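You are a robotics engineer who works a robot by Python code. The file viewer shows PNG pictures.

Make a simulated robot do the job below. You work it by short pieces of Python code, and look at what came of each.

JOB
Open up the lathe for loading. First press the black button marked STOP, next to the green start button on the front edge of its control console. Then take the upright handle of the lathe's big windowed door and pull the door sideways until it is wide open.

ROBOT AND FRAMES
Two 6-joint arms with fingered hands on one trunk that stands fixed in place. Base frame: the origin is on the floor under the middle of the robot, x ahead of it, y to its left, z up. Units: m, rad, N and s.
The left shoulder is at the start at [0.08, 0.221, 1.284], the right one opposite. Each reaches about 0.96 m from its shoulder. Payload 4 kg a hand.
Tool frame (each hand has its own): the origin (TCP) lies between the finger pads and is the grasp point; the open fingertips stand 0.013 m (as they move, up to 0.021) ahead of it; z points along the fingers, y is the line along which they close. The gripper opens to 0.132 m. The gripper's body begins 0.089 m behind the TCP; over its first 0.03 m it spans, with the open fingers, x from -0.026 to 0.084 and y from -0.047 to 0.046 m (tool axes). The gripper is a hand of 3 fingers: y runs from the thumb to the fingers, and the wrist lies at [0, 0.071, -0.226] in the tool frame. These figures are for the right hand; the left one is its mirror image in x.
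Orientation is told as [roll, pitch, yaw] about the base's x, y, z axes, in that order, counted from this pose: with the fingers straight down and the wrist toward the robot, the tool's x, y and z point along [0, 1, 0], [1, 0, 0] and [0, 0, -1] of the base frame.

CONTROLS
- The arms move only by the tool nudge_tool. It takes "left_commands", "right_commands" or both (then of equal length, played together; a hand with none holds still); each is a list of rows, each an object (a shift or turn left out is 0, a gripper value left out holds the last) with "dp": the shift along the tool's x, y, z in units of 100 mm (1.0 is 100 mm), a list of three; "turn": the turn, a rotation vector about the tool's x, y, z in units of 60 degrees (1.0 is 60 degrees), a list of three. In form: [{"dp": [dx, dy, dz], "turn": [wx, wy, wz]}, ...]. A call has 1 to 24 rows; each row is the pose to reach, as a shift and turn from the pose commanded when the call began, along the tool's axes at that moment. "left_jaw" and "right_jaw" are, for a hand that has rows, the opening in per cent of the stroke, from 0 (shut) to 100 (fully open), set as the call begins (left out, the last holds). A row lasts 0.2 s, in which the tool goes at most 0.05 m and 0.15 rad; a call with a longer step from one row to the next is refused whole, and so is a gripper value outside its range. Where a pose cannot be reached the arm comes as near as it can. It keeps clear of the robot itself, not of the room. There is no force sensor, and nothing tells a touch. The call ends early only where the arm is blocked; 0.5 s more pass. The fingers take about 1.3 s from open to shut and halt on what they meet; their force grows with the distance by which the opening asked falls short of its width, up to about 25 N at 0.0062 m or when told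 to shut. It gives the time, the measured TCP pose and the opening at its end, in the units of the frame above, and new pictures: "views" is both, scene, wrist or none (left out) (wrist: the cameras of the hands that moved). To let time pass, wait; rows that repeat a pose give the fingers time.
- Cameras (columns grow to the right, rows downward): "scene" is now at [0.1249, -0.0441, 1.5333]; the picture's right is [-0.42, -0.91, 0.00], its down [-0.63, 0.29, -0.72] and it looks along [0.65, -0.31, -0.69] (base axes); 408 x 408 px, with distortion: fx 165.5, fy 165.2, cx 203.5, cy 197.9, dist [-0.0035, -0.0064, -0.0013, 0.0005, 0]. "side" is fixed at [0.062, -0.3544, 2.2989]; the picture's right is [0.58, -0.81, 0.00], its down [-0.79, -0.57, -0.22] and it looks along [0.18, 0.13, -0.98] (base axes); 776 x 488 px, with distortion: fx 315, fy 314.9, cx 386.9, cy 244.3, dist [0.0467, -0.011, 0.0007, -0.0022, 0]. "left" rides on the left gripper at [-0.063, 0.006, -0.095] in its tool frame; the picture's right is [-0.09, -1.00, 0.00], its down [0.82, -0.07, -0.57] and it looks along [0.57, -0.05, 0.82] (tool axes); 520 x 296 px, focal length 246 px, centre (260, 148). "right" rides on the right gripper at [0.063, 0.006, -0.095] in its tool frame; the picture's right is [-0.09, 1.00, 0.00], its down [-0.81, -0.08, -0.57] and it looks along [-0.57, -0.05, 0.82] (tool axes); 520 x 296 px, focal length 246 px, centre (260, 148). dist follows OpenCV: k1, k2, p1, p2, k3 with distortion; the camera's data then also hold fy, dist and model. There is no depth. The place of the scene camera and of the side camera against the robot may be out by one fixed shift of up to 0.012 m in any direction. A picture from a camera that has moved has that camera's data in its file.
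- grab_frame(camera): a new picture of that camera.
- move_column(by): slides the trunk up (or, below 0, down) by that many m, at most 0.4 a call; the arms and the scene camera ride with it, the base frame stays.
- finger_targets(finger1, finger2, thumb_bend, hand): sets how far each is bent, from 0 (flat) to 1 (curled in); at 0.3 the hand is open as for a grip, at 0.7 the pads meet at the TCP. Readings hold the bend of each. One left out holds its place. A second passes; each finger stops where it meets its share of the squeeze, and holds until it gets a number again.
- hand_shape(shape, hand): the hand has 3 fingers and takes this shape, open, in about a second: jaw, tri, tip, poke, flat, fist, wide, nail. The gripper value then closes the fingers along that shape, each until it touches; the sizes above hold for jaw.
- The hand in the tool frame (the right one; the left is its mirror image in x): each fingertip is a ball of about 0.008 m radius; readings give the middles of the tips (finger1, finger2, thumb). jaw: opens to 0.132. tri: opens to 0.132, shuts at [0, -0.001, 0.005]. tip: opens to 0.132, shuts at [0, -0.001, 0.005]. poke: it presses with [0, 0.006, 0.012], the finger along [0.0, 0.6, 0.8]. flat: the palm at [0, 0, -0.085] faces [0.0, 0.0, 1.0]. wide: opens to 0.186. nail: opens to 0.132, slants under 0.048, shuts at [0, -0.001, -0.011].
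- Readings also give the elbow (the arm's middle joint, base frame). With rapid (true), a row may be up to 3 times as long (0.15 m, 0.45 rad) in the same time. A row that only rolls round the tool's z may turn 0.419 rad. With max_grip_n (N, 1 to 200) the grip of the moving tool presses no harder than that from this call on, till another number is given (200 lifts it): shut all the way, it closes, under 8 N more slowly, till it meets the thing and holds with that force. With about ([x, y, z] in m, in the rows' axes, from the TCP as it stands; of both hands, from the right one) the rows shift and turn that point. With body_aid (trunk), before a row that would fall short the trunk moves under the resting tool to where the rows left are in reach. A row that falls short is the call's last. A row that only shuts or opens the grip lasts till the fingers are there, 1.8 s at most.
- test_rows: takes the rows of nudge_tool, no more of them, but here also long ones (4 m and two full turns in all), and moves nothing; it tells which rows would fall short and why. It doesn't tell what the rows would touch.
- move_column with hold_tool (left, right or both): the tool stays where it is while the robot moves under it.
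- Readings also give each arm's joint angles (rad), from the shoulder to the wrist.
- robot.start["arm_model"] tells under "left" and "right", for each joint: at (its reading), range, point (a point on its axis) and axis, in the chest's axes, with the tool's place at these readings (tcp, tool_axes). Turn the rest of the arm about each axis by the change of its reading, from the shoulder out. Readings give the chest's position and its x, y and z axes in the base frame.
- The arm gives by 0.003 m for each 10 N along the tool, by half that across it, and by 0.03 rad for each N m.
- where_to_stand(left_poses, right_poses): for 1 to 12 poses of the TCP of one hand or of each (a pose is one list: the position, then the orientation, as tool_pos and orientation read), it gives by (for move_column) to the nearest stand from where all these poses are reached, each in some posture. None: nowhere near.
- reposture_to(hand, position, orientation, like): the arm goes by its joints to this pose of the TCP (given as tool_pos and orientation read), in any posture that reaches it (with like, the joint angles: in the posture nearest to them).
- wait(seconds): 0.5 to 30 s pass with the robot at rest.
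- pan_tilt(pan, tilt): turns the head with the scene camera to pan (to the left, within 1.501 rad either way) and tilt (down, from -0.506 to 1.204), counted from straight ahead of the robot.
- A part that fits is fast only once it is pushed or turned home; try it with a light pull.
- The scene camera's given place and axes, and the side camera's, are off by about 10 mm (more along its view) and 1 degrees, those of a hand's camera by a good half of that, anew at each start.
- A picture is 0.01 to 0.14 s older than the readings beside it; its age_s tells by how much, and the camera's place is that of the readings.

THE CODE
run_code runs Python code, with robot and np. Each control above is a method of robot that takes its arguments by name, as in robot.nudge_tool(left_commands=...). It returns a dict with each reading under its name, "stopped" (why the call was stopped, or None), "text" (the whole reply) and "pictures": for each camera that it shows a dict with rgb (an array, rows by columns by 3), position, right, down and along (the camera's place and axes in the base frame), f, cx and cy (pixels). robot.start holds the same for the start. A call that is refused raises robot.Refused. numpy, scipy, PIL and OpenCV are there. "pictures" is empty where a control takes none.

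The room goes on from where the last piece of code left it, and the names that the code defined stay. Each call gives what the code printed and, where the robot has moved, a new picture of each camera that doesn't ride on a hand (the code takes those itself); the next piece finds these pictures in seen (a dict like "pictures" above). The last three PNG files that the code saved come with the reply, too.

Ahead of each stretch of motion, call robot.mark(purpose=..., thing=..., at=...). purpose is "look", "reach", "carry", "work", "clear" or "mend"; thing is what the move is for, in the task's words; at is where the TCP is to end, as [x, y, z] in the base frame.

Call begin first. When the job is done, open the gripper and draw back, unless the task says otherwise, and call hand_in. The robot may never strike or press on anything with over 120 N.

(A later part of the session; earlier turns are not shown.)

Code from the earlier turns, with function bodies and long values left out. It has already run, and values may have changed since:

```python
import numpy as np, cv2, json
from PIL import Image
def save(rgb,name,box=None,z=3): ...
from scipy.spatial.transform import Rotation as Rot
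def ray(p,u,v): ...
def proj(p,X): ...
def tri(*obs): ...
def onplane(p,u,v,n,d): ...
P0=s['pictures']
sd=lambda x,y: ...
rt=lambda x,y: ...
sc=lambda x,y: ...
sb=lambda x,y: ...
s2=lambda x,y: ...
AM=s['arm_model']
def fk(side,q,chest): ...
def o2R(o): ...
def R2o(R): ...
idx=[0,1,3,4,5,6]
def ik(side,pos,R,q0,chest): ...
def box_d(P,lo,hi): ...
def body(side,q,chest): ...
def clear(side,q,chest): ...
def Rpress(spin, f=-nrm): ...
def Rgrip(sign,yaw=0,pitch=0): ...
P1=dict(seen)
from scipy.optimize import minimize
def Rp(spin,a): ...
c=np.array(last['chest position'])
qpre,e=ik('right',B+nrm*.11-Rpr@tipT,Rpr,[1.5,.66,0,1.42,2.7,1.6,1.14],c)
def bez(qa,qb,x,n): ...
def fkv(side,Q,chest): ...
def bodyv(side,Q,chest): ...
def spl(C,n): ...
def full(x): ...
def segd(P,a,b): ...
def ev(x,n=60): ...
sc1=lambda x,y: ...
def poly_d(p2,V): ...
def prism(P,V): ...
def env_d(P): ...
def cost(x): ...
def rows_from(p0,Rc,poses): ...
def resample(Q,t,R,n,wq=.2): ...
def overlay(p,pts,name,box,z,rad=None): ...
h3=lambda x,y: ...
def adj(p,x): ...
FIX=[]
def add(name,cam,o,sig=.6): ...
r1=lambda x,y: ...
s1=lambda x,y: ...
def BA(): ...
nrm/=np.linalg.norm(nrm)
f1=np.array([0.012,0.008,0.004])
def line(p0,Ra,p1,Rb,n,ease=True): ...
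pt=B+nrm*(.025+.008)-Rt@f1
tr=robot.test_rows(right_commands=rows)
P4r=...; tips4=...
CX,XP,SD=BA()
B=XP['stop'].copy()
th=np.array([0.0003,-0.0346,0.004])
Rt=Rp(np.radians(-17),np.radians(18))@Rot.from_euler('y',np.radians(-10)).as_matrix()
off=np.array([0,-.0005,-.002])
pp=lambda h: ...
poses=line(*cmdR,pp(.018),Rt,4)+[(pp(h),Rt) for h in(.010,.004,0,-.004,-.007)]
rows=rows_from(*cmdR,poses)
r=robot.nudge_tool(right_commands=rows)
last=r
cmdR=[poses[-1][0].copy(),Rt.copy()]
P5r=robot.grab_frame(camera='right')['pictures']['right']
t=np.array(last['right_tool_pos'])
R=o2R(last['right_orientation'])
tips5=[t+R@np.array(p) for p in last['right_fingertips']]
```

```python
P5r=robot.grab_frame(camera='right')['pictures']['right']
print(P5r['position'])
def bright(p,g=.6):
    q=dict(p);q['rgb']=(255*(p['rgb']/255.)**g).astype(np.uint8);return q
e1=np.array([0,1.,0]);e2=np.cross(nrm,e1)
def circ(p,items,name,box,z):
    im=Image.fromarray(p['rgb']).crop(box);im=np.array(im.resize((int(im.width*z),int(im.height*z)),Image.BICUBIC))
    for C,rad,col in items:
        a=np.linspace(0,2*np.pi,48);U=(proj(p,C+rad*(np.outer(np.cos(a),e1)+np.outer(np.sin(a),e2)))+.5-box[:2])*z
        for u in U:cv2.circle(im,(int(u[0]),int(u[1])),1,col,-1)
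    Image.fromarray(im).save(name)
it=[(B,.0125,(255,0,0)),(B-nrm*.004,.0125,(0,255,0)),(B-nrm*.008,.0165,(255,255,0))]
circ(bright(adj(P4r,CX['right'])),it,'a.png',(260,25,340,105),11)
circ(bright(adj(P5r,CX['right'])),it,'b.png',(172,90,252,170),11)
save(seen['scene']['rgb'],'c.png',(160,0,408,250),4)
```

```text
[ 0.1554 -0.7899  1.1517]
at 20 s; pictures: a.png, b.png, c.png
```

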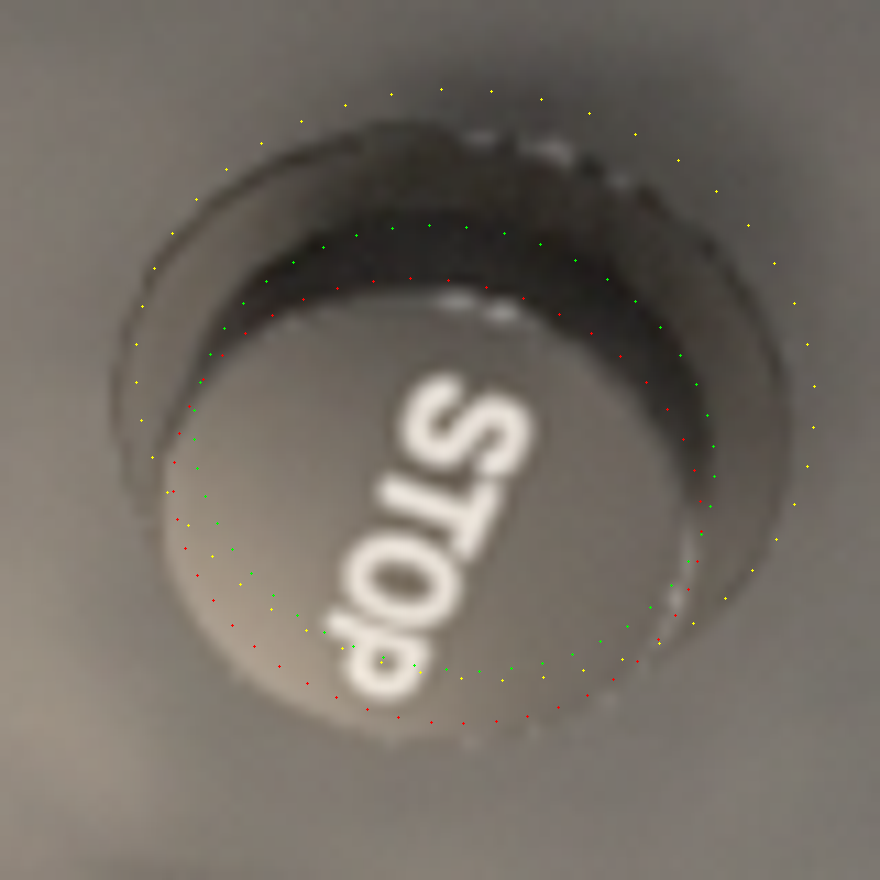

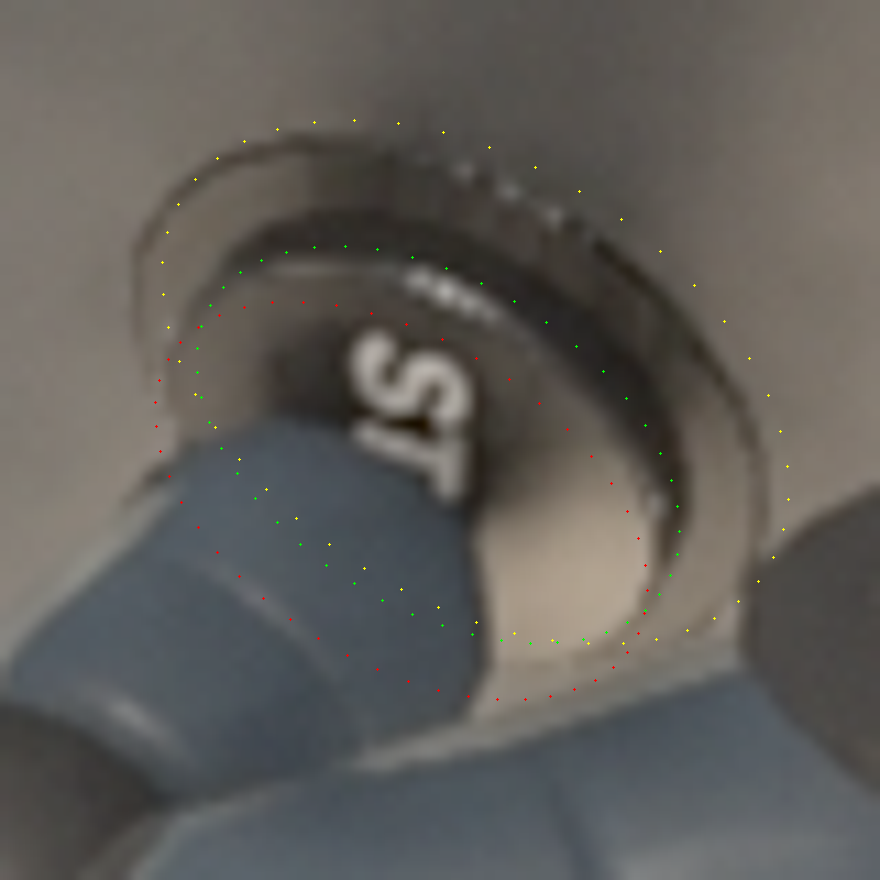

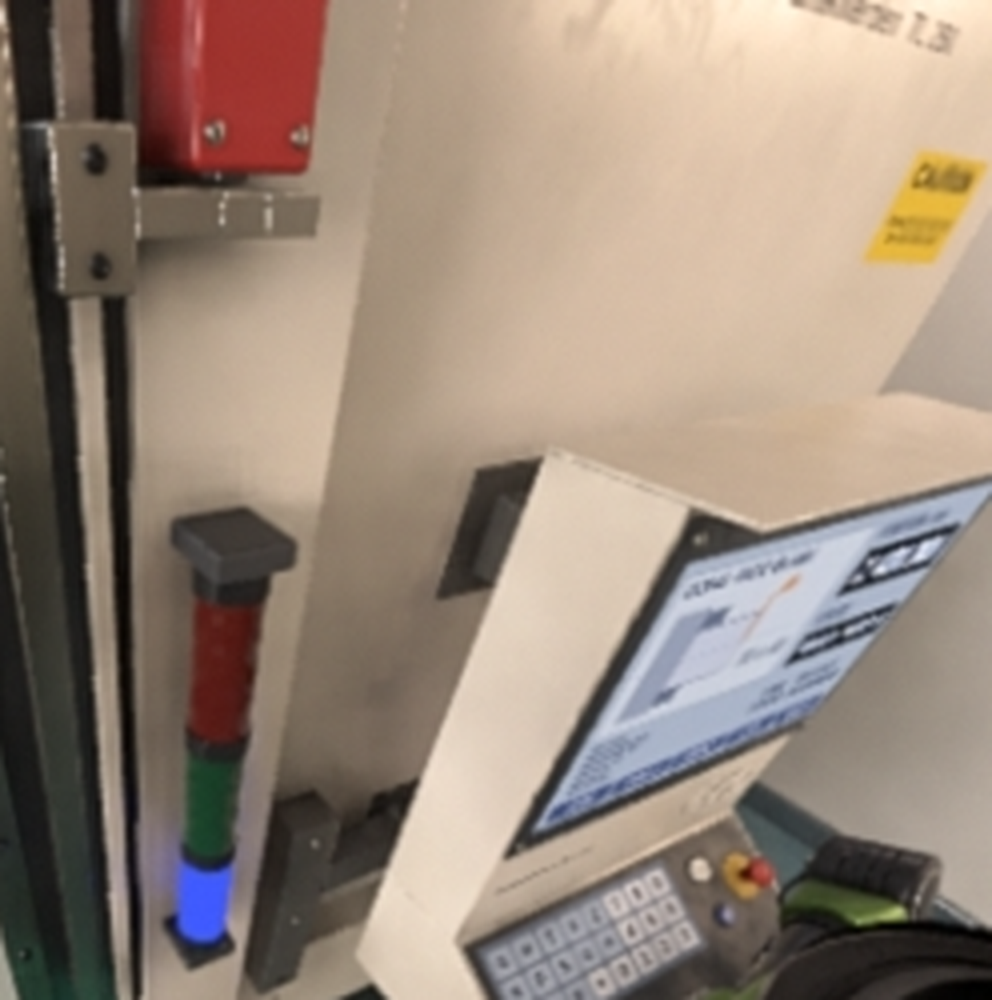

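```python
poses=[(pp(-.0102),Rt)];rows=rows_from(*cmdR,poses)
r=robot.nudge_tool(right_commands=rows);last=r;cmdR=[poses[-1][0].copy(),Rt.copy()]
for k in('t','stopped','right_bend','right_fingertips','right_tool_pos','right_orientation'):print(k,r[k])
print(cmdR[0],R2o(Rt))
P6r=robot.grab_frame(camera='right')['pictures']['right']
t=np.array(last['right_tool_pos']);R=o2R(last['right_orientation'])
tips6=[t+R@np.array(p) for p in last['right_fingertips']]
print('thumb above cap',(tips6[2]-B)@nrm-.008,tips6[2]-B)
circ(bright(adj(P6r,CX['right'])),it,'b.png',(172,90,252,170),11)
save(robot.grab_frame(camera='scene')['pictures']['scene']['rgb'],'c.png',(160,0,408,250),4)
```

```text
t 20.7
stopped None
right_bend [0.95, 0.95, 0.53]
right_fingertips [[0.0123, -0.0211, -0.0355], [-0.0117, -0.0207, -0.0354], [0.0001, -0.0356, 0.0034]]
right_tool_pos [0.1911, -0.8762, 1.0822]
right_orientation [-0.337, -0.202, 0.286]
[ 0.1949 -0.8758  1.0739] [-0.3324 -0.2162  0.2887]
thumb above cap -0.0014391294666365973 [-0.0039 -0.0012  0.0053]
at 21 s; pictures: scene, side, b.png, c.png
```

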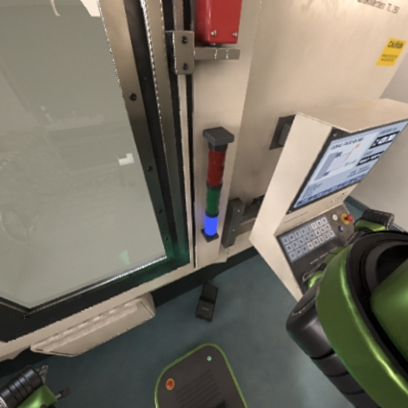

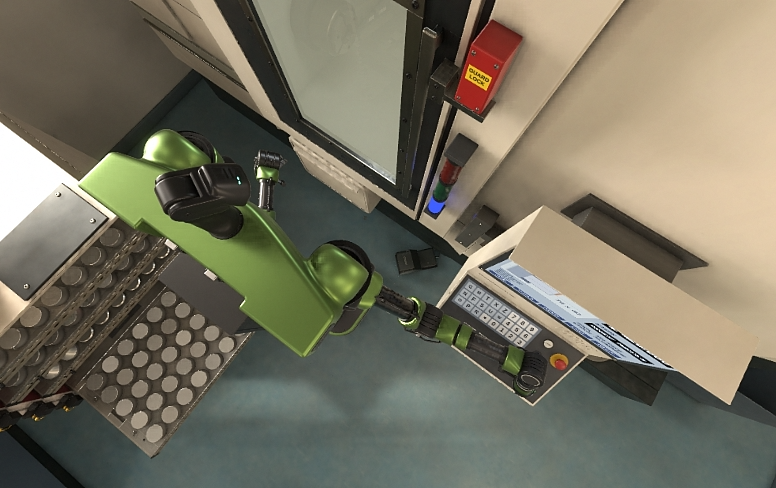

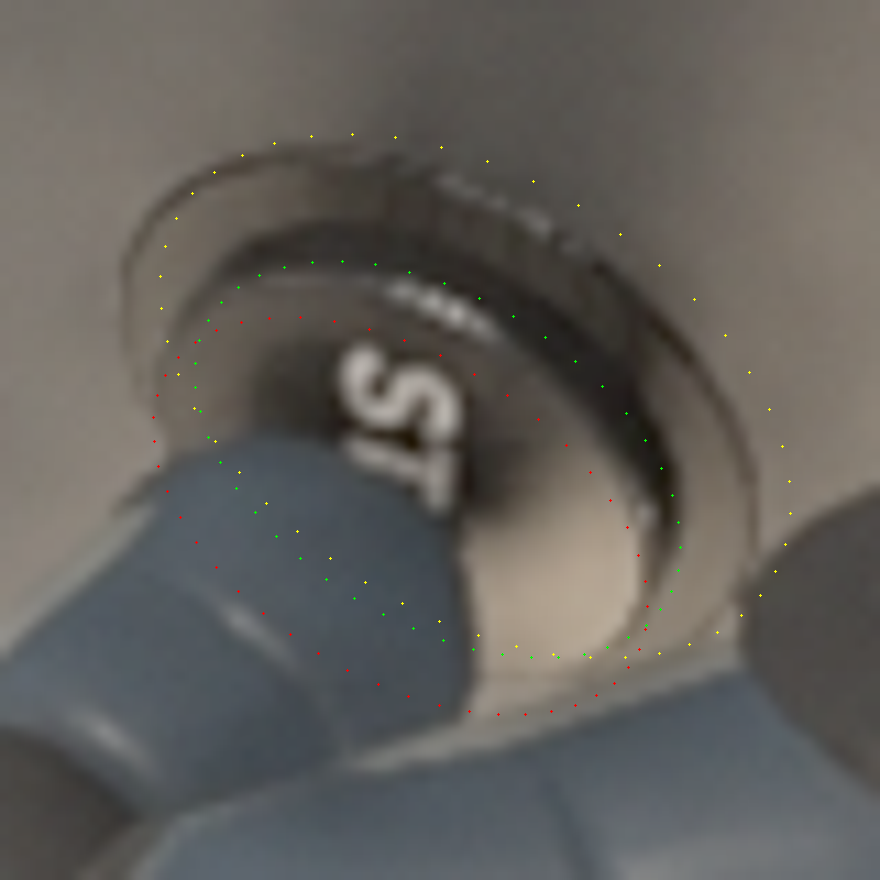

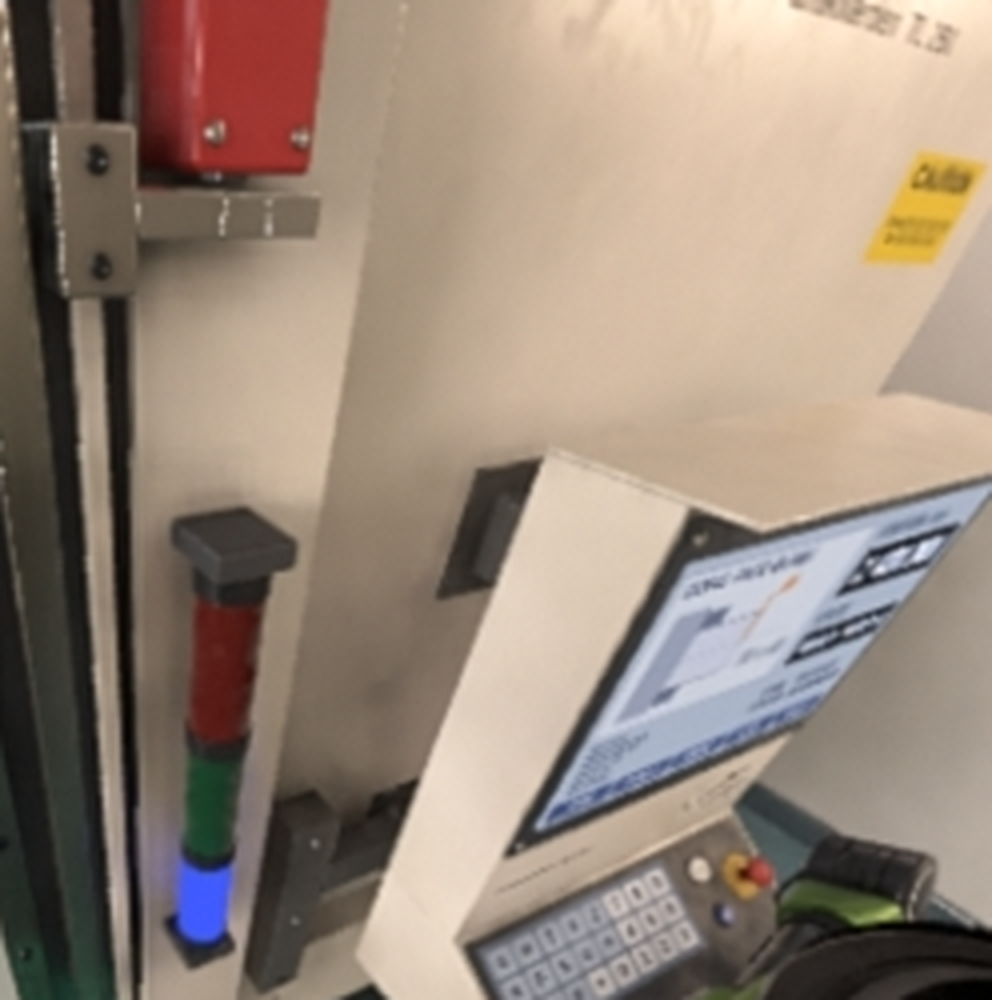

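```python
SC0=adj(P0['scene'],CX['scene']);SC1=adj(P1['scene'],CX['scene']);SI=adj(P0['side'],CX['side'])
def vline(obs):
    A=[];b=[]
    for p,u,v in obs:
        o_,r_=ray(p,u,v);n=np.array([-r_[1],r_[0]]);n/=np.linalg.norm(n);A.append(n);b.append(n@o_[:2])
    x=np.linalg.lstsq(np.array(A),np.array(b),rcond=None)[0];return x,(np.array(A)@x-b).round(4)
a0=lambda x,y:(SC0,100+x/4.5-.5,y/4.5-.5)
b9=lambda x,y:(SI,380+x/9-.5,y/9-.5)
c9=lambda x,y:(SI,370+x/9-.5,110+y/9-.5)
print('left',vline([a0(203,0),a0(243,290),a0(283,590),b9(386,285),b9(337,640),b9(298,980),c9(352,240),c9(292,740)]))
print('right',vline([a0(283,0),a0(320,380),a0(370,970),b9(512,330),b9(470,600),b9(405,980),c9(485,20),c9(420,340),c9(340,790)]))
for x in(.48,.49):
    print(x,[onplane(*b9(*q),[1,0,0],x) for q in((388,278),(500,343))],[onplane(*c9(*q),[1,0,0],x) for q in((290,765),(340,790))],[onplane(*a0(*q),[1,0,0],x) for q in((335,985),(370,975))])
print('win left bottom',onplane(SI,598/2-.5,237/2-.5,[1,0,0],.527),onplane(SC1,85/3-.5,930/3-.5,[1,0,0],.527))
print('door dark left bottom',onplane(SI,560/2-.5,240/2-.5,[1,0,0],.535))
print('door left',onplane(SI,555/2-.5,256/2-.5,[1,0,0],.535),'mach left',onplane(SI,260/2-.5,3/2-.5,[1,0,0],.56))
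print('chute',tri((SI,740/2-.5,425/2-.5),(SC0,368/2.5-.5,765/2.5-.5),(SC1,465/3-.5,942/3-.5)))
print('chute2',tri((SI,580/2-.5,280/2-.5),(SC1,93/3-.5,1043/3-.5)))
save(bright(P1['scene'])['rgb'],'a.png',(120,100,220,290),6)
save(bright(P0['side'])['rgb'],'b.png',(100,0,400,230),4)
```

```text
left (array([ 0.4872, -0.1294]), array([ 0.0004,  0.0005, -0.0009,  0.0005, -0.0004,  0.0005, -0.0008,
        0.0002]))
right (array([ 0.493 , -0.1557]), array([ 0.001 ,  0.0018, -0.0028, -0.0006,  0.0007,  0.0018,  0.0007,
       -0.0014, -0.0012]))
0.48 [array([ 0.48  , -0.1341,  1.8568]), array([ 0.48  , -0.1592,  1.8574])] [array([ 0.48  , -0.134 ,  1.1124]), array([ 0.48  , -0.1605,  1.1221])] [array([ 0.48  , -0.122 ,  1.0949]), array([ 0.48  , -0.1486,  1.0927])]
0.49 [array([ 0.49  , -0.1287,  1.846 ]), array([ 0.49  , -0.1544,  1.8466])] [array([ 0.49  , -0.1286,  1.0836]), array([ 0.49  , -0.1557,  1.0935])] [array([ 0.49  , -0.1241,  1.0826]), array([ 0.49  , -0.1515,  1.0804])]
win left bottom [0.527  0.4546 1.0479] [0.527  0.4377 1.0656]
door dark left bottom [0.535  0.6526 0.8523]
door left [0.535  0.7324 0.7082] mach left [0.56   1.5537 0.9828]
chute (array([0.5412, 0.1273, 0.2698]), [0.0014, 0.0031, 0.0032])
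chute2 (array([0.4693, 0.5282, 0.88  ]), [0.0034, 0.0034])
at 21 s; pictures: a.png, b.png
```

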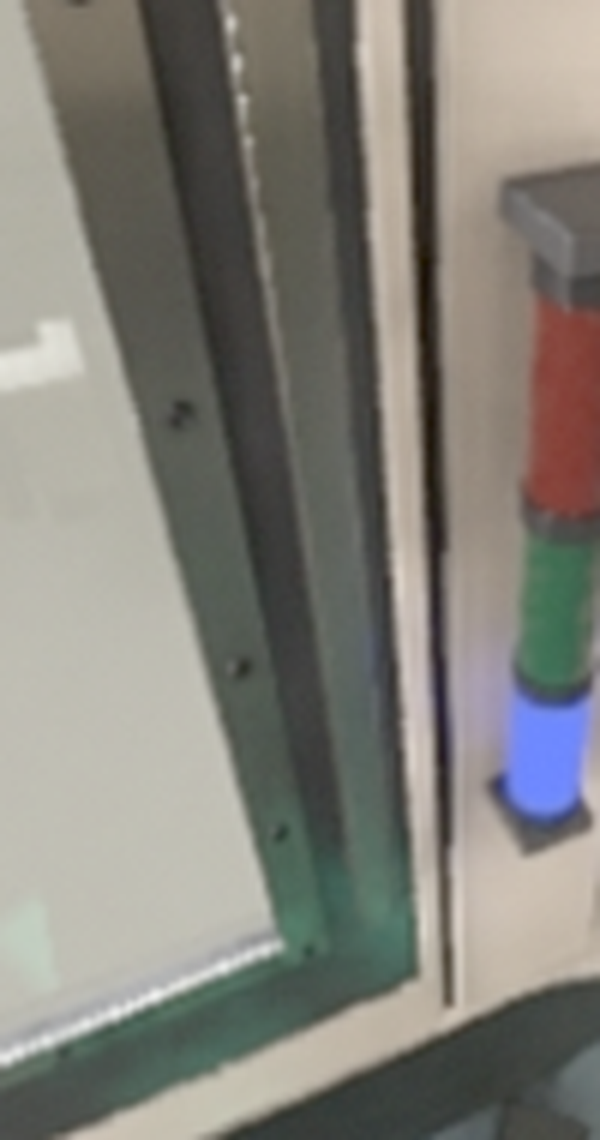

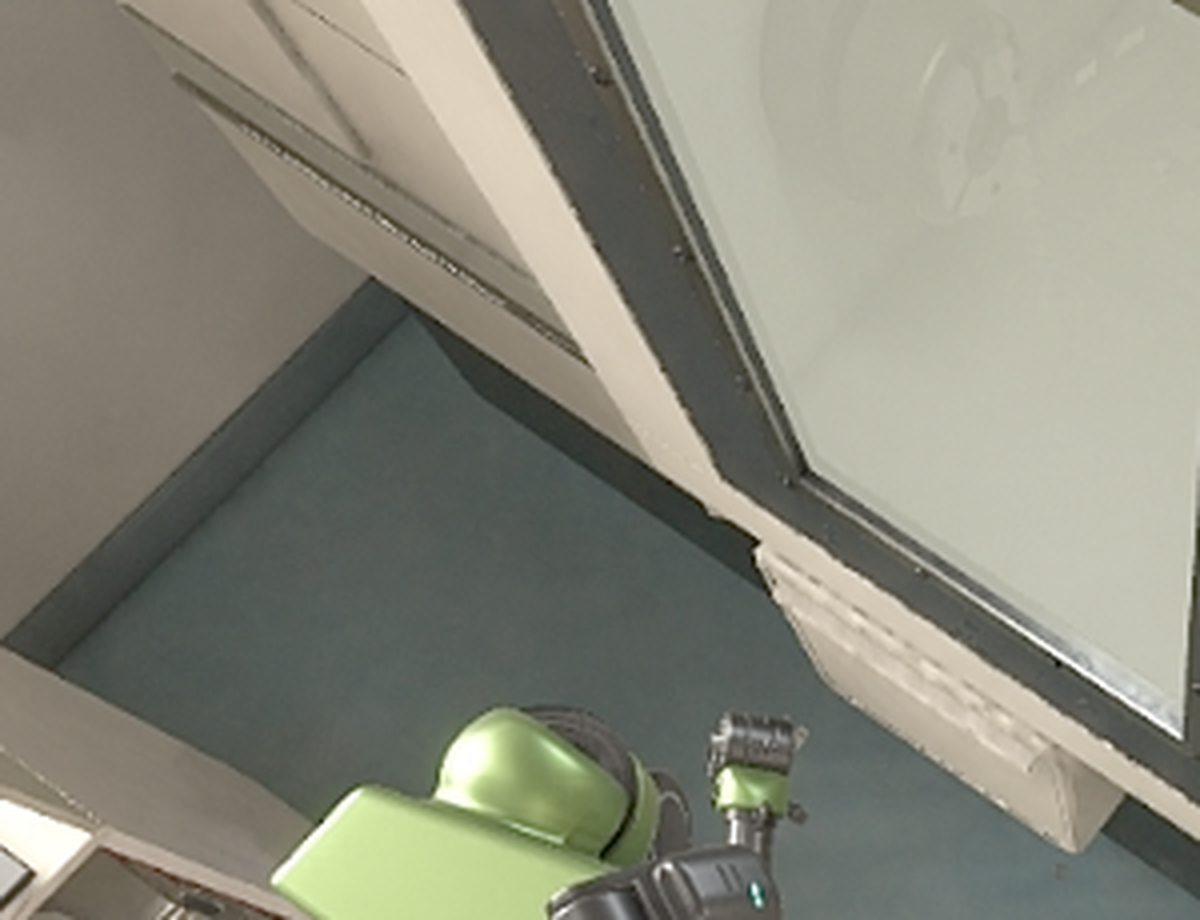

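```python
c=np.array(last['chest position']);qL=np.array(last['left_joint angles'])
cmdL=[np.array(last['left_tool_pos']),o2R(last['left_orientation'])]
HY=-.143;ZG=1.27
for x,yaw in((.39,0),(.39,-15),(.41,-10),(.493,0),(.493,-5)):
    q,e=ik('left',np.array([x,HY,ZG]),Rgrip(-1,np.radians(yaw)),[-1.18,.26,0,1.77,-1.71,-1.85,-.48],c);print(x,yaw,q.round(2),round(e,4),fk('left',q,c)[0][[3,5]].round(2).tolist())
pL=np.array([.40,HY+.012,ZG]);RL=Rgrip(-1,np.radians(-14))
q=qL.copy()
for p,R in line(*cmdL,pL,RL,20):
    q,e=ik('left',p,R,q,c);print(p.round(2),q[idx].round(2),round(e,4),fk('left',q,c)[0][[3,5]].round(2).tolist())
print(Rot.from_matrix(cmdL[1].T@RL).magnitude())
```

```text
0.39 0 [-1.37  0.19  0.    1.77 -1.77 -2.01 -0.44] 0.0067 [[0.1, 0.11, 1.17], [0.17, -0.21, 1.27]]
0.39 -15 [-1.37  0.05  0.    1.95 -1.67 -1.79 -0.44] 0.0 [[0.09, 0.17, 1.16], [0.15, -0.15, 1.27]]
0.41 -10 [-1.33  0.11  0.    1.88 -1.69 -1.83 -0.43] 0.0 [[0.1, 0.15, 1.17], [0.18, -0.17, 1.27]]
0.493 0 [-1.16  0.28  0.    1.65 -1.67 -1.84 -0.37] 0.0 [[0.13, 0.09, 1.18], [0.27, -0.21, 1.27]]
0.493 -5 [-1.15  0.23  0.    1.72 -1.64 -1.75 -0.39] 0.0 [[0.13, 0.11, 1.18], [0.26, -0.19, 1.27]]
[0.28 0.41 0.97] [ 0.5  -0.45  2.16 -0.48 -1.81 -0.49] 0.0 [[-0.04, 0.16, 1.18], [0.27, 0.32, 1.19]]
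[0.29 0.39 0.98] [ 0.39 -0.5   2.21 -0.5  -1.8  -0.42] 0.0 [[-0.06, 0.16, 1.19], [0.26, 0.3, 1.2]]
[0.29 0.37 1.  ] [ 0.25 -0.55  2.26 -0.51 -1.79 -0.33] 0.0 [[-0.08, 0.18, 1.2], [0.25, 0.27, 1.2]]
[0.3  0.34 1.01] [ 0.07 -0.6   2.3  -0.54 -1.81 -0.2 ] 0.0 [[-0.1, 0.21, 1.2], [0.24, 0.23, 1.21]]
[0.3  0.31 1.03] [-0.15 -0.62  2.34 -0.58 -1.86 -0.06] 0.0 [[-0.11, 0.25, 1.21], [0.23, 0.2, 1.22]]
[0.31 0.28 1.04] [-0.38 -0.62  2.36 -0.63 -1.93  0.08] 0.0 [[-0.1, 0.29, 1.21], [0.22, 0.16, 1.23]]
[0.32 0.25 1.06] [-0.6  -0.61  2.36 -0.68 -2.01  0.18] 0.0032 [[-0.07, 0.32, 1.2], [0.21, 0.13, 1.23]]
[0.33 0.22 1.08] [-0.74 -0.6   2.36 -0.75 -2.01  0.22] 0.0181 [[-0.05, 0.34, 1.2], [0.2, 0.11, 1.23]]
[0.33 0.18 1.1 ] [-0.86 -0.57  2.34 -0.83 -2.01  0.21] 0.0316 [[-0.03, 0.35, 1.2], [0.19, 0.09, 1.23]]
[0.34 0.15 1.12] [-0.95 -0.52  2.32 -0.93 -2.01  0.18] 0.0419 [[-0.01, 0.35, 1.19], [0.19, 0.07, 1.23]]
[0.35 0.11 1.14] [-1.04 -0.46  2.29 -1.04 -2.01  0.12] 0.0477 [[0.01, 0.34, 1.18], [0.18, 0.04, 1.23]]
[0.35 0.08 1.15] [-1.11 -0.39  2.25 -1.16 -2.01  0.04] 0.0483 [[0.03, 0.32, 1.17], [0.18, 0.01, 1.23]]
[0.36 0.05 1.17] [-1.18 -0.32  2.21 -1.27 -2.01 -0.05] 0.0434 [[0.05, 0.3, 1.17], [0.18, -0.01, 1.24]]
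[0.37 0.01 1.19] [-1.23 -0.24  2.16 -1.38 -2.01 -0.14] 0.0337 [[0.06, 0.27, 1.16], [0.17, -0.04, 1.24]]
[ 0.38 -0.02  1.21] [-1.29 -0.16  2.12 -1.47 -2.01 -0.23] 0.0202 [[0.07, 0.24, 1.16], [0.16, -0.07, 1.25]]
[ 0.38 -0.05  1.22] [-1.33 -0.09  2.07 -1.55 -2.01 -0.3 ] 0.0042 [[0.08, 0.22, 1.16], [0.16, -0.1, 1.26]]
[ 0.39 -0.07  1.24] [-1.34 -0.05  2.04 -1.59 -1.95 -0.35] 0.0 [[0.08, 0.2, 1.16], [0.16, -0.12, 1.26]]
[ 0.39 -0.1   1.25] [-1.34 -0.02  2.01 -1.63 -1.89 -0.39] 0.0 [[0.09, 0.19, 1.16], [0.16, -0.13, 1.26]]
[ 0.4  -0.12  1.26] [-1.34  0.01  1.99 -1.65 -1.83 -0.42] 0.0 [[0.09, 0.18, 1.16], [0.16, -0.14, 1.27]]
[ 0.4  -0.13  1.27] [-1.34  0.03  1.97 -1.66 -1.77 -0.44] 0.0 [[0.09, 0.17, 1.16], [0.16, -0.14, 1.27]]
1.865430032109186
at 21 s; pictures: none, as the robot has not moved
```

```python
qg,e=ik('left',pL,RL,q,c);rgL=np.array(AM['left']['range'])
def evL(x,n=50):
    Q=spl(np.vstack([qL,full(x),qg]),n);P,r,p,t,R=bodyv('left',Q,c)
    xm=np.maximum((P[:,:,0]+r).max(1),np.maximum((t+R@np.array([0,.08,.013]))[:,0],(t+R@np.array([0,-.08,.013]))[:,0]))
    return Q,xm,p,t,R
def costL(x):
    Q,xm,p,t,R=evL(x);n=len(Q)
    pen=np.sum(np.maximum(xm-.44,0)**2)+np.sum(np.maximum(-.07-p[:,3,0],0)**2)
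    pen+=.3*np.sum((np.maximum(Q-rgL[:,1]+.1,0)+np.maximum(rgL[:,0]+.1-Q,0))[:,idx]**2)
    dT=np.diff(t,axis=0);dR=Rot.from_matrix(np.swapaxes(R[:-1],1,2)@R[1:]).magnitude()
    return n*(np.sum(dT**2)+np.sum((dR/3)**2)+.05*np.sum(np.diff(Q,axis=0)**2))+200*pen
x0=np.array([(qL+(qg-qL)*u)[idx] for u in(.17,.5,.83)]).ravel()
resL=minimize(costL,x0,method='L-BFGS-B',options={'maxiter':200})
Q,xm,p,t,R=evL(resL.x,1001)
for k in range(0,1001,100):print(Q[k,idx].round(2),t[k].round(3),xm[k].round(3),p[k,3].round(2))
ks=resample(Q,t,R,20)
posesL=[(t[k],R[k]) for k in ks]
pR=pp(.13)+np.array([0,.03,0])
posesR=[(pp(.005),cmdR[1]),(pp(.03),cmdR[1])]+line(pp(.03),cmdR[1],pR,cmdR[1],5)
posesR+= [posesR[-1]]*(len(posesL)-len(posesR))
rowsL=rows_from(*cmdL,posesL);rowsR=rows_from(*cmdR,posesR)
print(ik('right',pR,cmdR[1],last['right_joint angles'],c))
print(robot.test_rows(left_commands=rowsL,right_commands=rowsR)['text'])
```

```text
[ 0.58 -0.41  2.12 -0.48 -1.82 -0.55] [0.28  0.428 0.962] 0.359 [-0.02  0.16  1.18]
[ 0.32 -0.45  2.19 -0.54 -1.83 -0.47] [0.314 0.389 0.99 ] 0.391 [-0.04  0.18  1.18]
[ 0.06 -0.48  2.26 -0.62 -1.84 -0.4 ] [0.341 0.345 1.019] 0.414 [-0.06  0.21  1.18]
[-0.2  -0.49  2.31 -0.72 -1.86 -0.33] [0.363 0.298 1.049] 0.428 [-0.06  0.25  1.19]
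[-0.44 -0.49  2.34 -0.83 -1.88 -0.29] [0.381 0.249 1.078] 0.436 [-0.05  0.28  1.19]
[-0.67 -0.46  2.34 -0.95 -1.9  -0.27] [0.397 0.196 1.107] 0.439 [-0.02  0.3   1.18]
[-0.86 -0.4   2.31 -1.09 -1.91 -0.28] [0.41  0.138 1.136] 0.441 [0.01 0.3  1.17]
[-1.02 -0.31  2.26 -1.24 -1.9  -0.31] [0.417 0.075 1.166] 0.437 [0.04 0.29 1.17]
[-1.15 -0.2   2.18 -1.39 -1.88 -0.35] [0.418 0.008 1.198] 0.434 [0.06 0.26 1.16]
[-1.26 -0.09  2.08 -1.53 -1.84 -0.4 ] [ 0.412 -0.061  1.233] 0.437 [0.08 0.22 1.16]
[-1.34  0.03  1.97 -1.66 -1.77 -0.44] [ 0.4   -0.131  1.27 ] 0.432 [0.09 0.17 1.16]
load per row 0.758017640598916
(array([1.4889, 0.6188, 0.    , 1.563 , 2.7067, 1.7778, 1.3365]), np.float64(2.3207030937416857e-14))
left hand would fall short: row 2, 3, 4, 5, 6, 7, 8, 9, 10, 11, 12, 13, 14, 15, 16, 17, 18, 19, 20 (row 2: the arm would meet the robot's body; short by 0.034 m and 0.105 rad; another posture of the arm reaches the last pose; with body_aid the robot looks for a place from which the rows are in reach)
left fingertips at the last pose, as now bent (base frame): [[0.388, -0.203, 1.257], [0.388, -0.203, 1.281], [0.423, -0.058, 1.269]]
right fingertips at the last pose, as now bent (base frame): [[0.088, -0.831, 1.22], [0.093, -0.853, 1.227], [0.088, -0.856, 1.186]]
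at 21 s; pictures: scene, side
```

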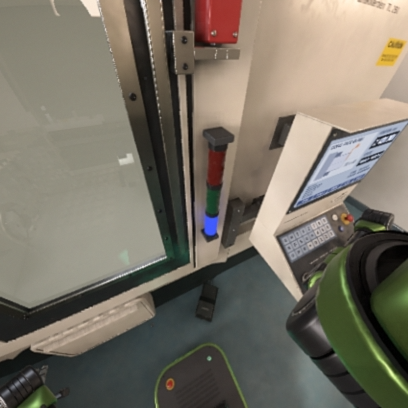

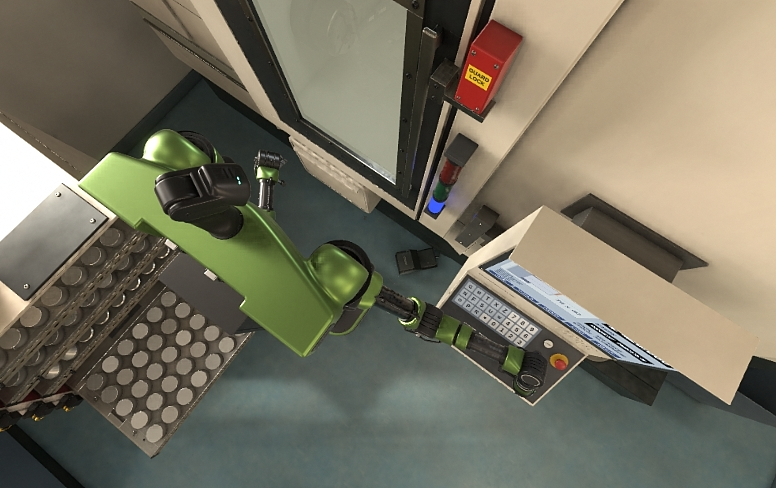

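```python
import re
def jrows(Qs):
    p,t,R=fkv('left',np.array(Qs),c);p0,t0,R0_=fkv('left',qL[None],c)
    return rows_from(t0[0],R0_[0],list(zip(t,R))),p
def firstfail(txt):
    if 'every row is in reach' in txt:return None
    m=re.search(r'\(row (\d+): ([^;]*)',txt);return int(m.group(1)),m.group(2)
for q1 in(0.9,0.6,0.4,0.2,0,-0.2,-0.4,-0.6,-0.9):
    qa=qL.copy();qa[1]=-.1;qa[5]=-1.5
    qb=qa.copy();qb[0]=q1
    Qs=[qL+(qa-qL)*u for u in(.33,.66,1)]+[qa+(qb-qa)*u for u in np.linspace(0,1,8)[1:]]
    for q2 in np.arange(-.15,-.81,-.05):
        q=qb.copy();q[1]=q2;Qs.append(q)
    rw,p=jrows(Qs);f=firstfail(robot.test_rows(left_commands=rw)['text'])
    print(q1,f,None if f is None else (Qs[f[0]-1][:2].round(2),p[f[0]-1,3].round(3)))
```

```text
0.9 (17, "the arm would meet the robot's body") (array([ 0.9 , -0.45]), array([-0.002,  0.12 ,  1.18 ]))
0.6 (17, "the arm would meet the robot's body") (array([ 0.6 , -0.45]), array([-0.028,  0.149,  1.18 ]))
0.4 (17, "the arm would meet the robot's body") (array([ 0.4 , -0.45]), array([-0.041,  0.171,  1.18 ]))
0.2 None None
0 None None
-0.2 None None
-0.4 None None
-0.6 None None
-0.9 None None
at 21 s; pictures: scene, side
```

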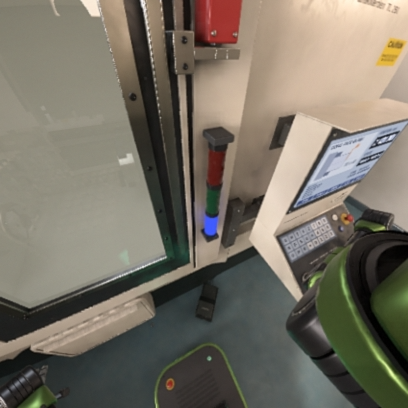

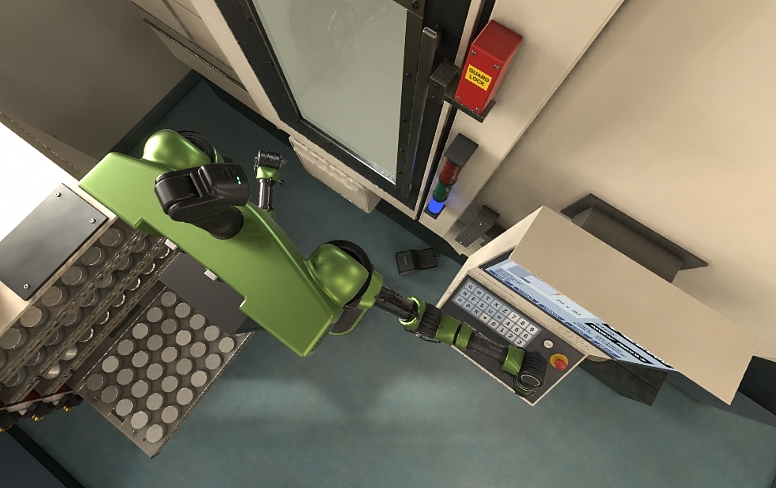

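```python
qm=np.array([0.1,-.40,0,2.22,-.62,-1.82,-.40]);qm2=np.array([-.7,-.42,0,2.3,-.97,-1.88,-.28])
for zg in(1.27,1.31,1.34):
  for yaw in(0,6):
    Rg=Rgrip(-1,np.radians(yaw));q=np.array([-1.16,.28,0,1.65,-1.67,-1.84,-.37]);Qs=[qm,qm2,qg];ys=np.r_[-.143,0,.12,np.arange(.2,.46,.025),.5,.56,.62,.7]
    es=[]
    for y in ys:
        q,e=ik('left',np.array([.493,y,zg]),Rg,q,c);Qs.append(q);es.append(e)
    Qs=np.array(Qs);rw,p=jrows(Qs);f=firstfail(robot.test_rows(left_commands=rw)['text'])
    A=Qs[3:];print(zg,yaw,len(rw),'err',round(max(es),4),'q2min(q1>.2)',A[A[:,0]>.2][:,1].min().round(3),'elbow max',A[:,3].max().round(2),'q6',A[:,5].min().round(2),A[:,5].max().round(2),f,None if f is None else Qs[f[0]-1].round(2))
```

```text
1.27 0 21 err 0.0 q2min(q1>.2) -0.467 elbow max 2.42 q6 -1.84 -0.41 (1, "the arm would meet the robot's body") [ 0.1  -0.4   0.    2.22 -0.62 -1.82 -0.4 ]
1.27 6 21 err 0.0 q2min(q1>.2) -0.44 elbow max 2.4 q6 -1.94 -0.43 (1, "the arm would meet the robot's body") [ 0.1  -0.4   0.    2.22 -0.62 -1.82 -0.4 ]
1.31 0 21 err 0.0 q2min(q1>.2) -0.424 elbow max 2.52 q6 -1.83 -0.55 (1, "the arm would meet the robot's body") [ 0.1  -0.4   0.    2.22 -0.62 -1.82 -0.4 ]
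1.31 6 21 err 0.0 q2min(q1>.2) -0.395 elbow max 2.5 q6 -1.93 -0.57 (1, "the arm would meet the robot's body") [ 0.1  -0.4   0.    2.22 -0.62 -1.82 -0.4 ]
1.34 0 21 err 0.0056 q2min(q1>.2) -0.376 elbow max 2.57 q6 -1.82 -0.66 (1, "the arm would meet the robot's body") [ 0.1  -0.4   0.    2.22 -0.62 -1.82 -0.4 ]
1.34 6 21 err 0.0003 q2min(q1>.2) -0.347 elbow max 2.57 q6 -1.91 -0.66 (1, "the arm would meet the robot's body") [ 0.1  -0.4   0.    2.22 -0.62 -1.82 -0.4 ]
at 21 s; pictures: scene, side
```

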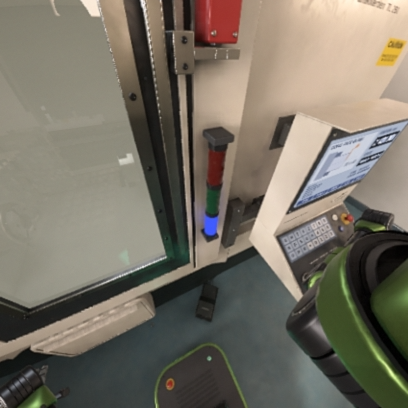

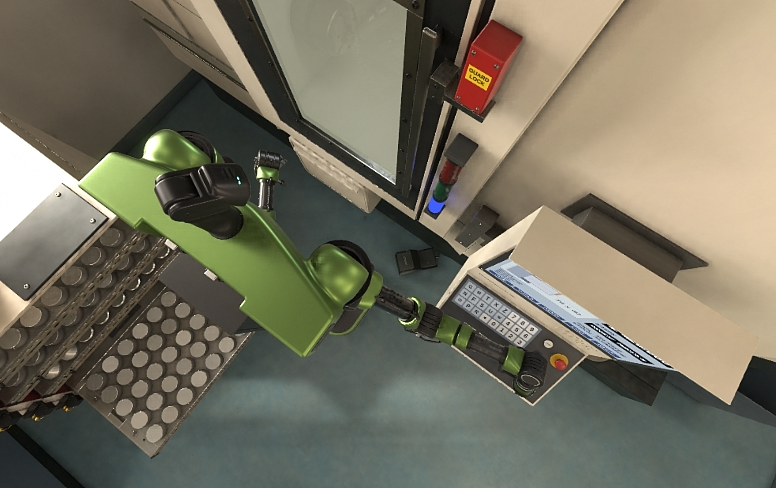

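```python
for q1 in(0.75,0.6,0.5,0.4,0.35,0.3,0.25):
    qa=qL.copy();qa[1]=-.2;qa[3]=2.45;qa[5]=-1.5
    qb=qa.copy();qb[0]=q1
    Qs=[qL+(qa-qL)*u for u in(.33,.66,1)]+[qa+(qb-qa)*u for u in np.linspace(0,1,4)[1:]]
    for q2 in np.arange(-.36,-.62,-.015):
        q=qb.copy();q[1]=q2;Qs.append(q)
    rw,p=jrows(Qs);f=firstfail(robot.test_rows(left_commands=rw)['text'])
    print(q1,f,None if f is None else (Qs[f[0]-1][:2].round(3),p[f[0]-1,3].round(3)))
qm=np.array([0.1,-.30,0,2.22,-.62,-1.82,-.40])
for zg in(1.29,1.31,1.32):
  for yaw in(0,5):
    Rg=Rgrip(-1,np.radians(yaw));q=np.array([-1.16,.28,0,1.65,-1.67,-1.84,-.37]);Qs=[qm,qm2,qg];ys=np.r_[-.143,0,.12,np.arange(.2,.46,.025),.5,.56,.62,.7]
    for y in ys:
        q,e=ik('left',np.array([.493,y,zg]),Rg,q,c);Qs.append(q)
    Qs=np.array(Qs);rw,p=jrows(Qs);f=firstfail(robot.test_rows(left_commands=rw)['text'])
    print(zg,yaw,Qs[3:,3].max().round(3),f,None if f is None else Qs[f[0]-1].round(2))
```

```text
0.75 (12, "the arm would meet the robot's body") (array([ 0.75 , -0.435]), array([-0.012,  0.137,  1.178]))
0.6 (12, "the arm would meet the robot's body") (array([ 0.6  , -0.435]), array([-0.024,  0.152,  1.178]))
0.5 (12, "the arm would meet the robot's body") (array([ 0.5  , -0.435]), array([-0.03 ,  0.162,  1.178]))
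0.4 (11, "the arm would meet the robot's body") (array([ 0.4 , -0.42]), array([-0.031,  0.175,  1.176]))
0.35 (11, "the arm would meet the robot's body") (array([ 0.35, -0.42]), array([-0.033,  0.181,  1.176]))
0.3 (11, "the arm would meet the robot's body") (array([ 0.3 , -0.42]), array([-0.035,  0.187,  1.176]))
0.25 (17, "the arm would meet the robot's body") (array([ 0.25, -0.51]), array([-0.067,  0.184,  1.188]))
1.29 0 2.47 (13, "the arm would meet the robot's body") [ 0.3  -0.45  0.    2.45 -0.79 -0.58 -0.87]
1.29 5 2.456 (14, "the arm would meet the robot's body") [ 0.31 -0.42  0.    2.44 -0.87 -0.64 -0.81]
1.31 0 2.518 (14, "the arm would meet the robot's body") [ 0.41 -0.4   0.    2.48 -0.54 -0.59 -1.11]
1.31 5 2.503 None None
1.32 0 2.541 None None
1.32 5 2.526 None None
at 21 s; pictures: scene, side
```

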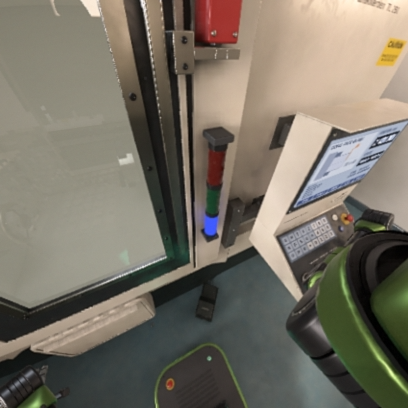

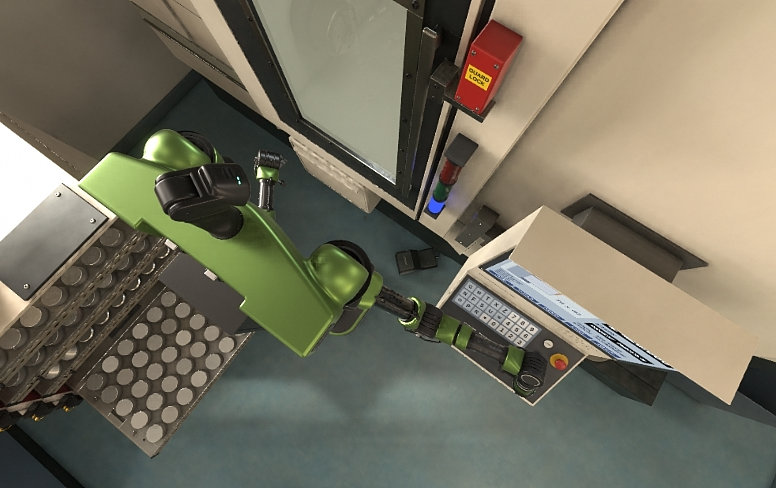

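```python
ZG=1.32
pL=np.array([.41,HY+.008,ZG]);RL=Rgrip(-1,np.radians(-8))
qg,e=ik('left',pL,RL,qg,c);print(qg,e)
def costL(x):
    Q,xm,p,t,R=evL(x);n=len(Q);u=np.linspace(0,1,n)
    lim=np.where(Q[:,0]>.1,np.minimum(-.375,-.408+.4*u),-.375-(.1-Q[:,0])*.4)
    pen=np.sum(np.maximum(xm-.455,0)**2)+np.sum(np.maximum(lim-Q[:,1],0)**2)
    pen+=.3*np.sum((np.maximum(Q-rgL[:,1]+.08,0)+np.maximum(rgL[:,0]+.08-Q,0))[:,idx]**2)
    dT=np.diff(t,axis=0);dR=Rot.from_matrix(np.swapaxes(R[:-1],1,2)@R[1:]).magnitude()
    return n*(np.sum(dT**2)+np.sum((dR/3)**2)+.05*np.sum(np.diff(Q,axis=0)**2))+400*pen
resL=minimize(costL,resL.x,method='L-BFGS-B',options={'maxiter':200})
Q,xm,p,t,R=evL(resL.x,1001)
for k in range(0,1001,100):print(Q[k,idx].round(2),t[k].round(3),xm[k].round(3),p[k,3].round(2))
ks=resample(Q,t,R,20)
posesL=[(t[k],R[k]) for k in ks]
rowsL=rows_from(*cmdL,posesL)
txt=robot.test_rows(left_commands=rowsL,right_commands=rowsR)['text'];print(txt)
if 'every row is in reach' in txt and xm.max()<.465:
    robot.mark(purpose="reach",thing="upright handle of the door (the right hand draws back from STOP meanwhile)",at=[float(v) for v in pL])
    r=robot.nudge_tool(left_commands=rowsL,right_commands=rowsR,left_jaw=55);last=r;print(r['text'])
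    cmdL=[posesL[-1][0].copy(),posesL[-1][1].copy()];cmdR=[posesR[-1][0].copy(),posesR[-1][1].copy()]
    print(cmdL[0],R2o(cmdL[1]))
    L1=robot.grab_frame(camera='left')['pictures']['left']
    save(bright(L1,.7)['rgb'],'a.png',None,2.5)
    save(robot.grab_frame(camera='scene')['pictures']['scene']['rgb'],'c.png',(100,0,300,280),4)
    save(robot.grab_frame(camera='right')['pictures']['right']['rgb'],'b.png',None,2)
```

```text
[-1.3257  0.1601  0.      1.9704 -1.7402 -1.8358 -0.5836] 3.291969708920776e-14
[ 0.58 -0.41  2.12 -0.48 -1.82 -0.55] [0.28  0.428 0.962] 0.359 [-0.02  0.16  1.18]
[ 0.33 -0.37  2.16 -0.55 -1.88 -0.5 ] [0.333 0.399 0.997] 0.411 [-0.02  0.19  1.17]
[ 0.08 -0.38  2.23 -0.64 -1.91 -0.44] [0.367 0.353 1.03 ] 0.441 [-0.02  0.21  1.17]
[-0.17 -0.4   2.29 -0.75 -1.93 -0.4 ] [0.387 0.303 1.062] 0.453 [-0.03  0.24  1.17]
[-0.42 -0.42  2.34 -0.87 -1.93 -0.36] [0.399 0.253 1.096] 0.455 [-0.03  0.27  1.18]
[-0.64 -0.4   2.36 -1.01 -1.93 -0.35] [0.411 0.201 1.129] 0.455 [-0.01  0.29  1.17]
[-0.83 -0.34  2.34 -1.15 -1.93 -0.37] [0.423 0.143 1.163] 0.455 [0.02 0.29 1.17]
[-0.99 -0.24  2.28 -1.31 -1.93 -0.41] [0.431 0.077 1.198] 0.453 [0.05 0.27 1.16]
[-1.13 -0.12  2.2  -1.46 -1.92 -0.47] [0.431 0.007 1.236] 0.447 [0.08 0.23 1.16]
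[-1.24  0.02  2.09 -1.61 -1.89 -0.53] [ 0.424 -0.065  1.277] 0.442 [0.09 0.18 1.16]
[-1.33  0.16  1.97 -1.74 -1.84 -0.58] [ 0.41  -0.135  1.32 ] 0.434 [0.1  0.13 1.17]
load per row 0.7923648170720827
every row is in reach
left fingertips at the last pose, as now bent (base frame): [[0.406, -0.208, 1.307], [0.406, -0.208, 1.331], [0.426, -0.06, 1.319]]
right fingertips at the last pose, as now bent (base frame): [[0.088, -0.831, 1.22], [0.093, -0.853, 1.227], [0.088, -0.856, 1.186]]
t: 25.9
left_tool_pos: [0.4119, -0.1333, 1.3196]
left_orientation: [1.569, 0.003, -1.706]
left_grip_width: 0.0725
left_shape: jaw
left_bend: [0.48, 0.48, 0.48]
left_fingertips: [[-0.012, 0.0436, 0.0054], [0.0119, 0.0439, 0.0051], [-0.0008, -0.0448, 0.0036]]
left_joint angles: [-1.326, 0.15, 0.0, 1.988, -1.744, -1.836, -0.59]
left_elbow: [0.1053, 0.1311, 1.1669]
right_tool_pos: [0.1205, -0.8456, 1.1941]
right_orientation: [-0.335, -0.214, 0.288]
right_grip_width: 0.0274
right_shape: fingers
right_bend: [0.95, 0.95, 0.55]
right_fingertips: [[0.0123, -0.0211, -0.0355], [-0.0117, -0.0207, -0.0354], [-0.0005, -0.0345, 0.0034]]
right_joint angles: [1.496, 0.613, 0.0, 1.59, 2.709, 1.789, 1.326]
right_elbow: [0.0992, -0.4663, 1.2509]
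left joints allow a turn about the tool's z of: [2.443, -3.491]
right joints allow a turn about the tool's z of: [0.349, -0.524]
trunk travel left (down, up): [-0.787, 0.053]
chest position: [0.0009, -0.0048, 1.5336]
chest axes: [[1.0, 0.0, -0.0008], [0.0, 1.0, 0.0025], [0.0008, -0.0025, 1.0]]
head pan, tilt: [-0.438, 0.761]
[ 0.41  -0.135  1.32 ] [ 1.5708  0.     -1.7104]
at 26 s; pictures: scene, side, a.png, c.png, b.png
```

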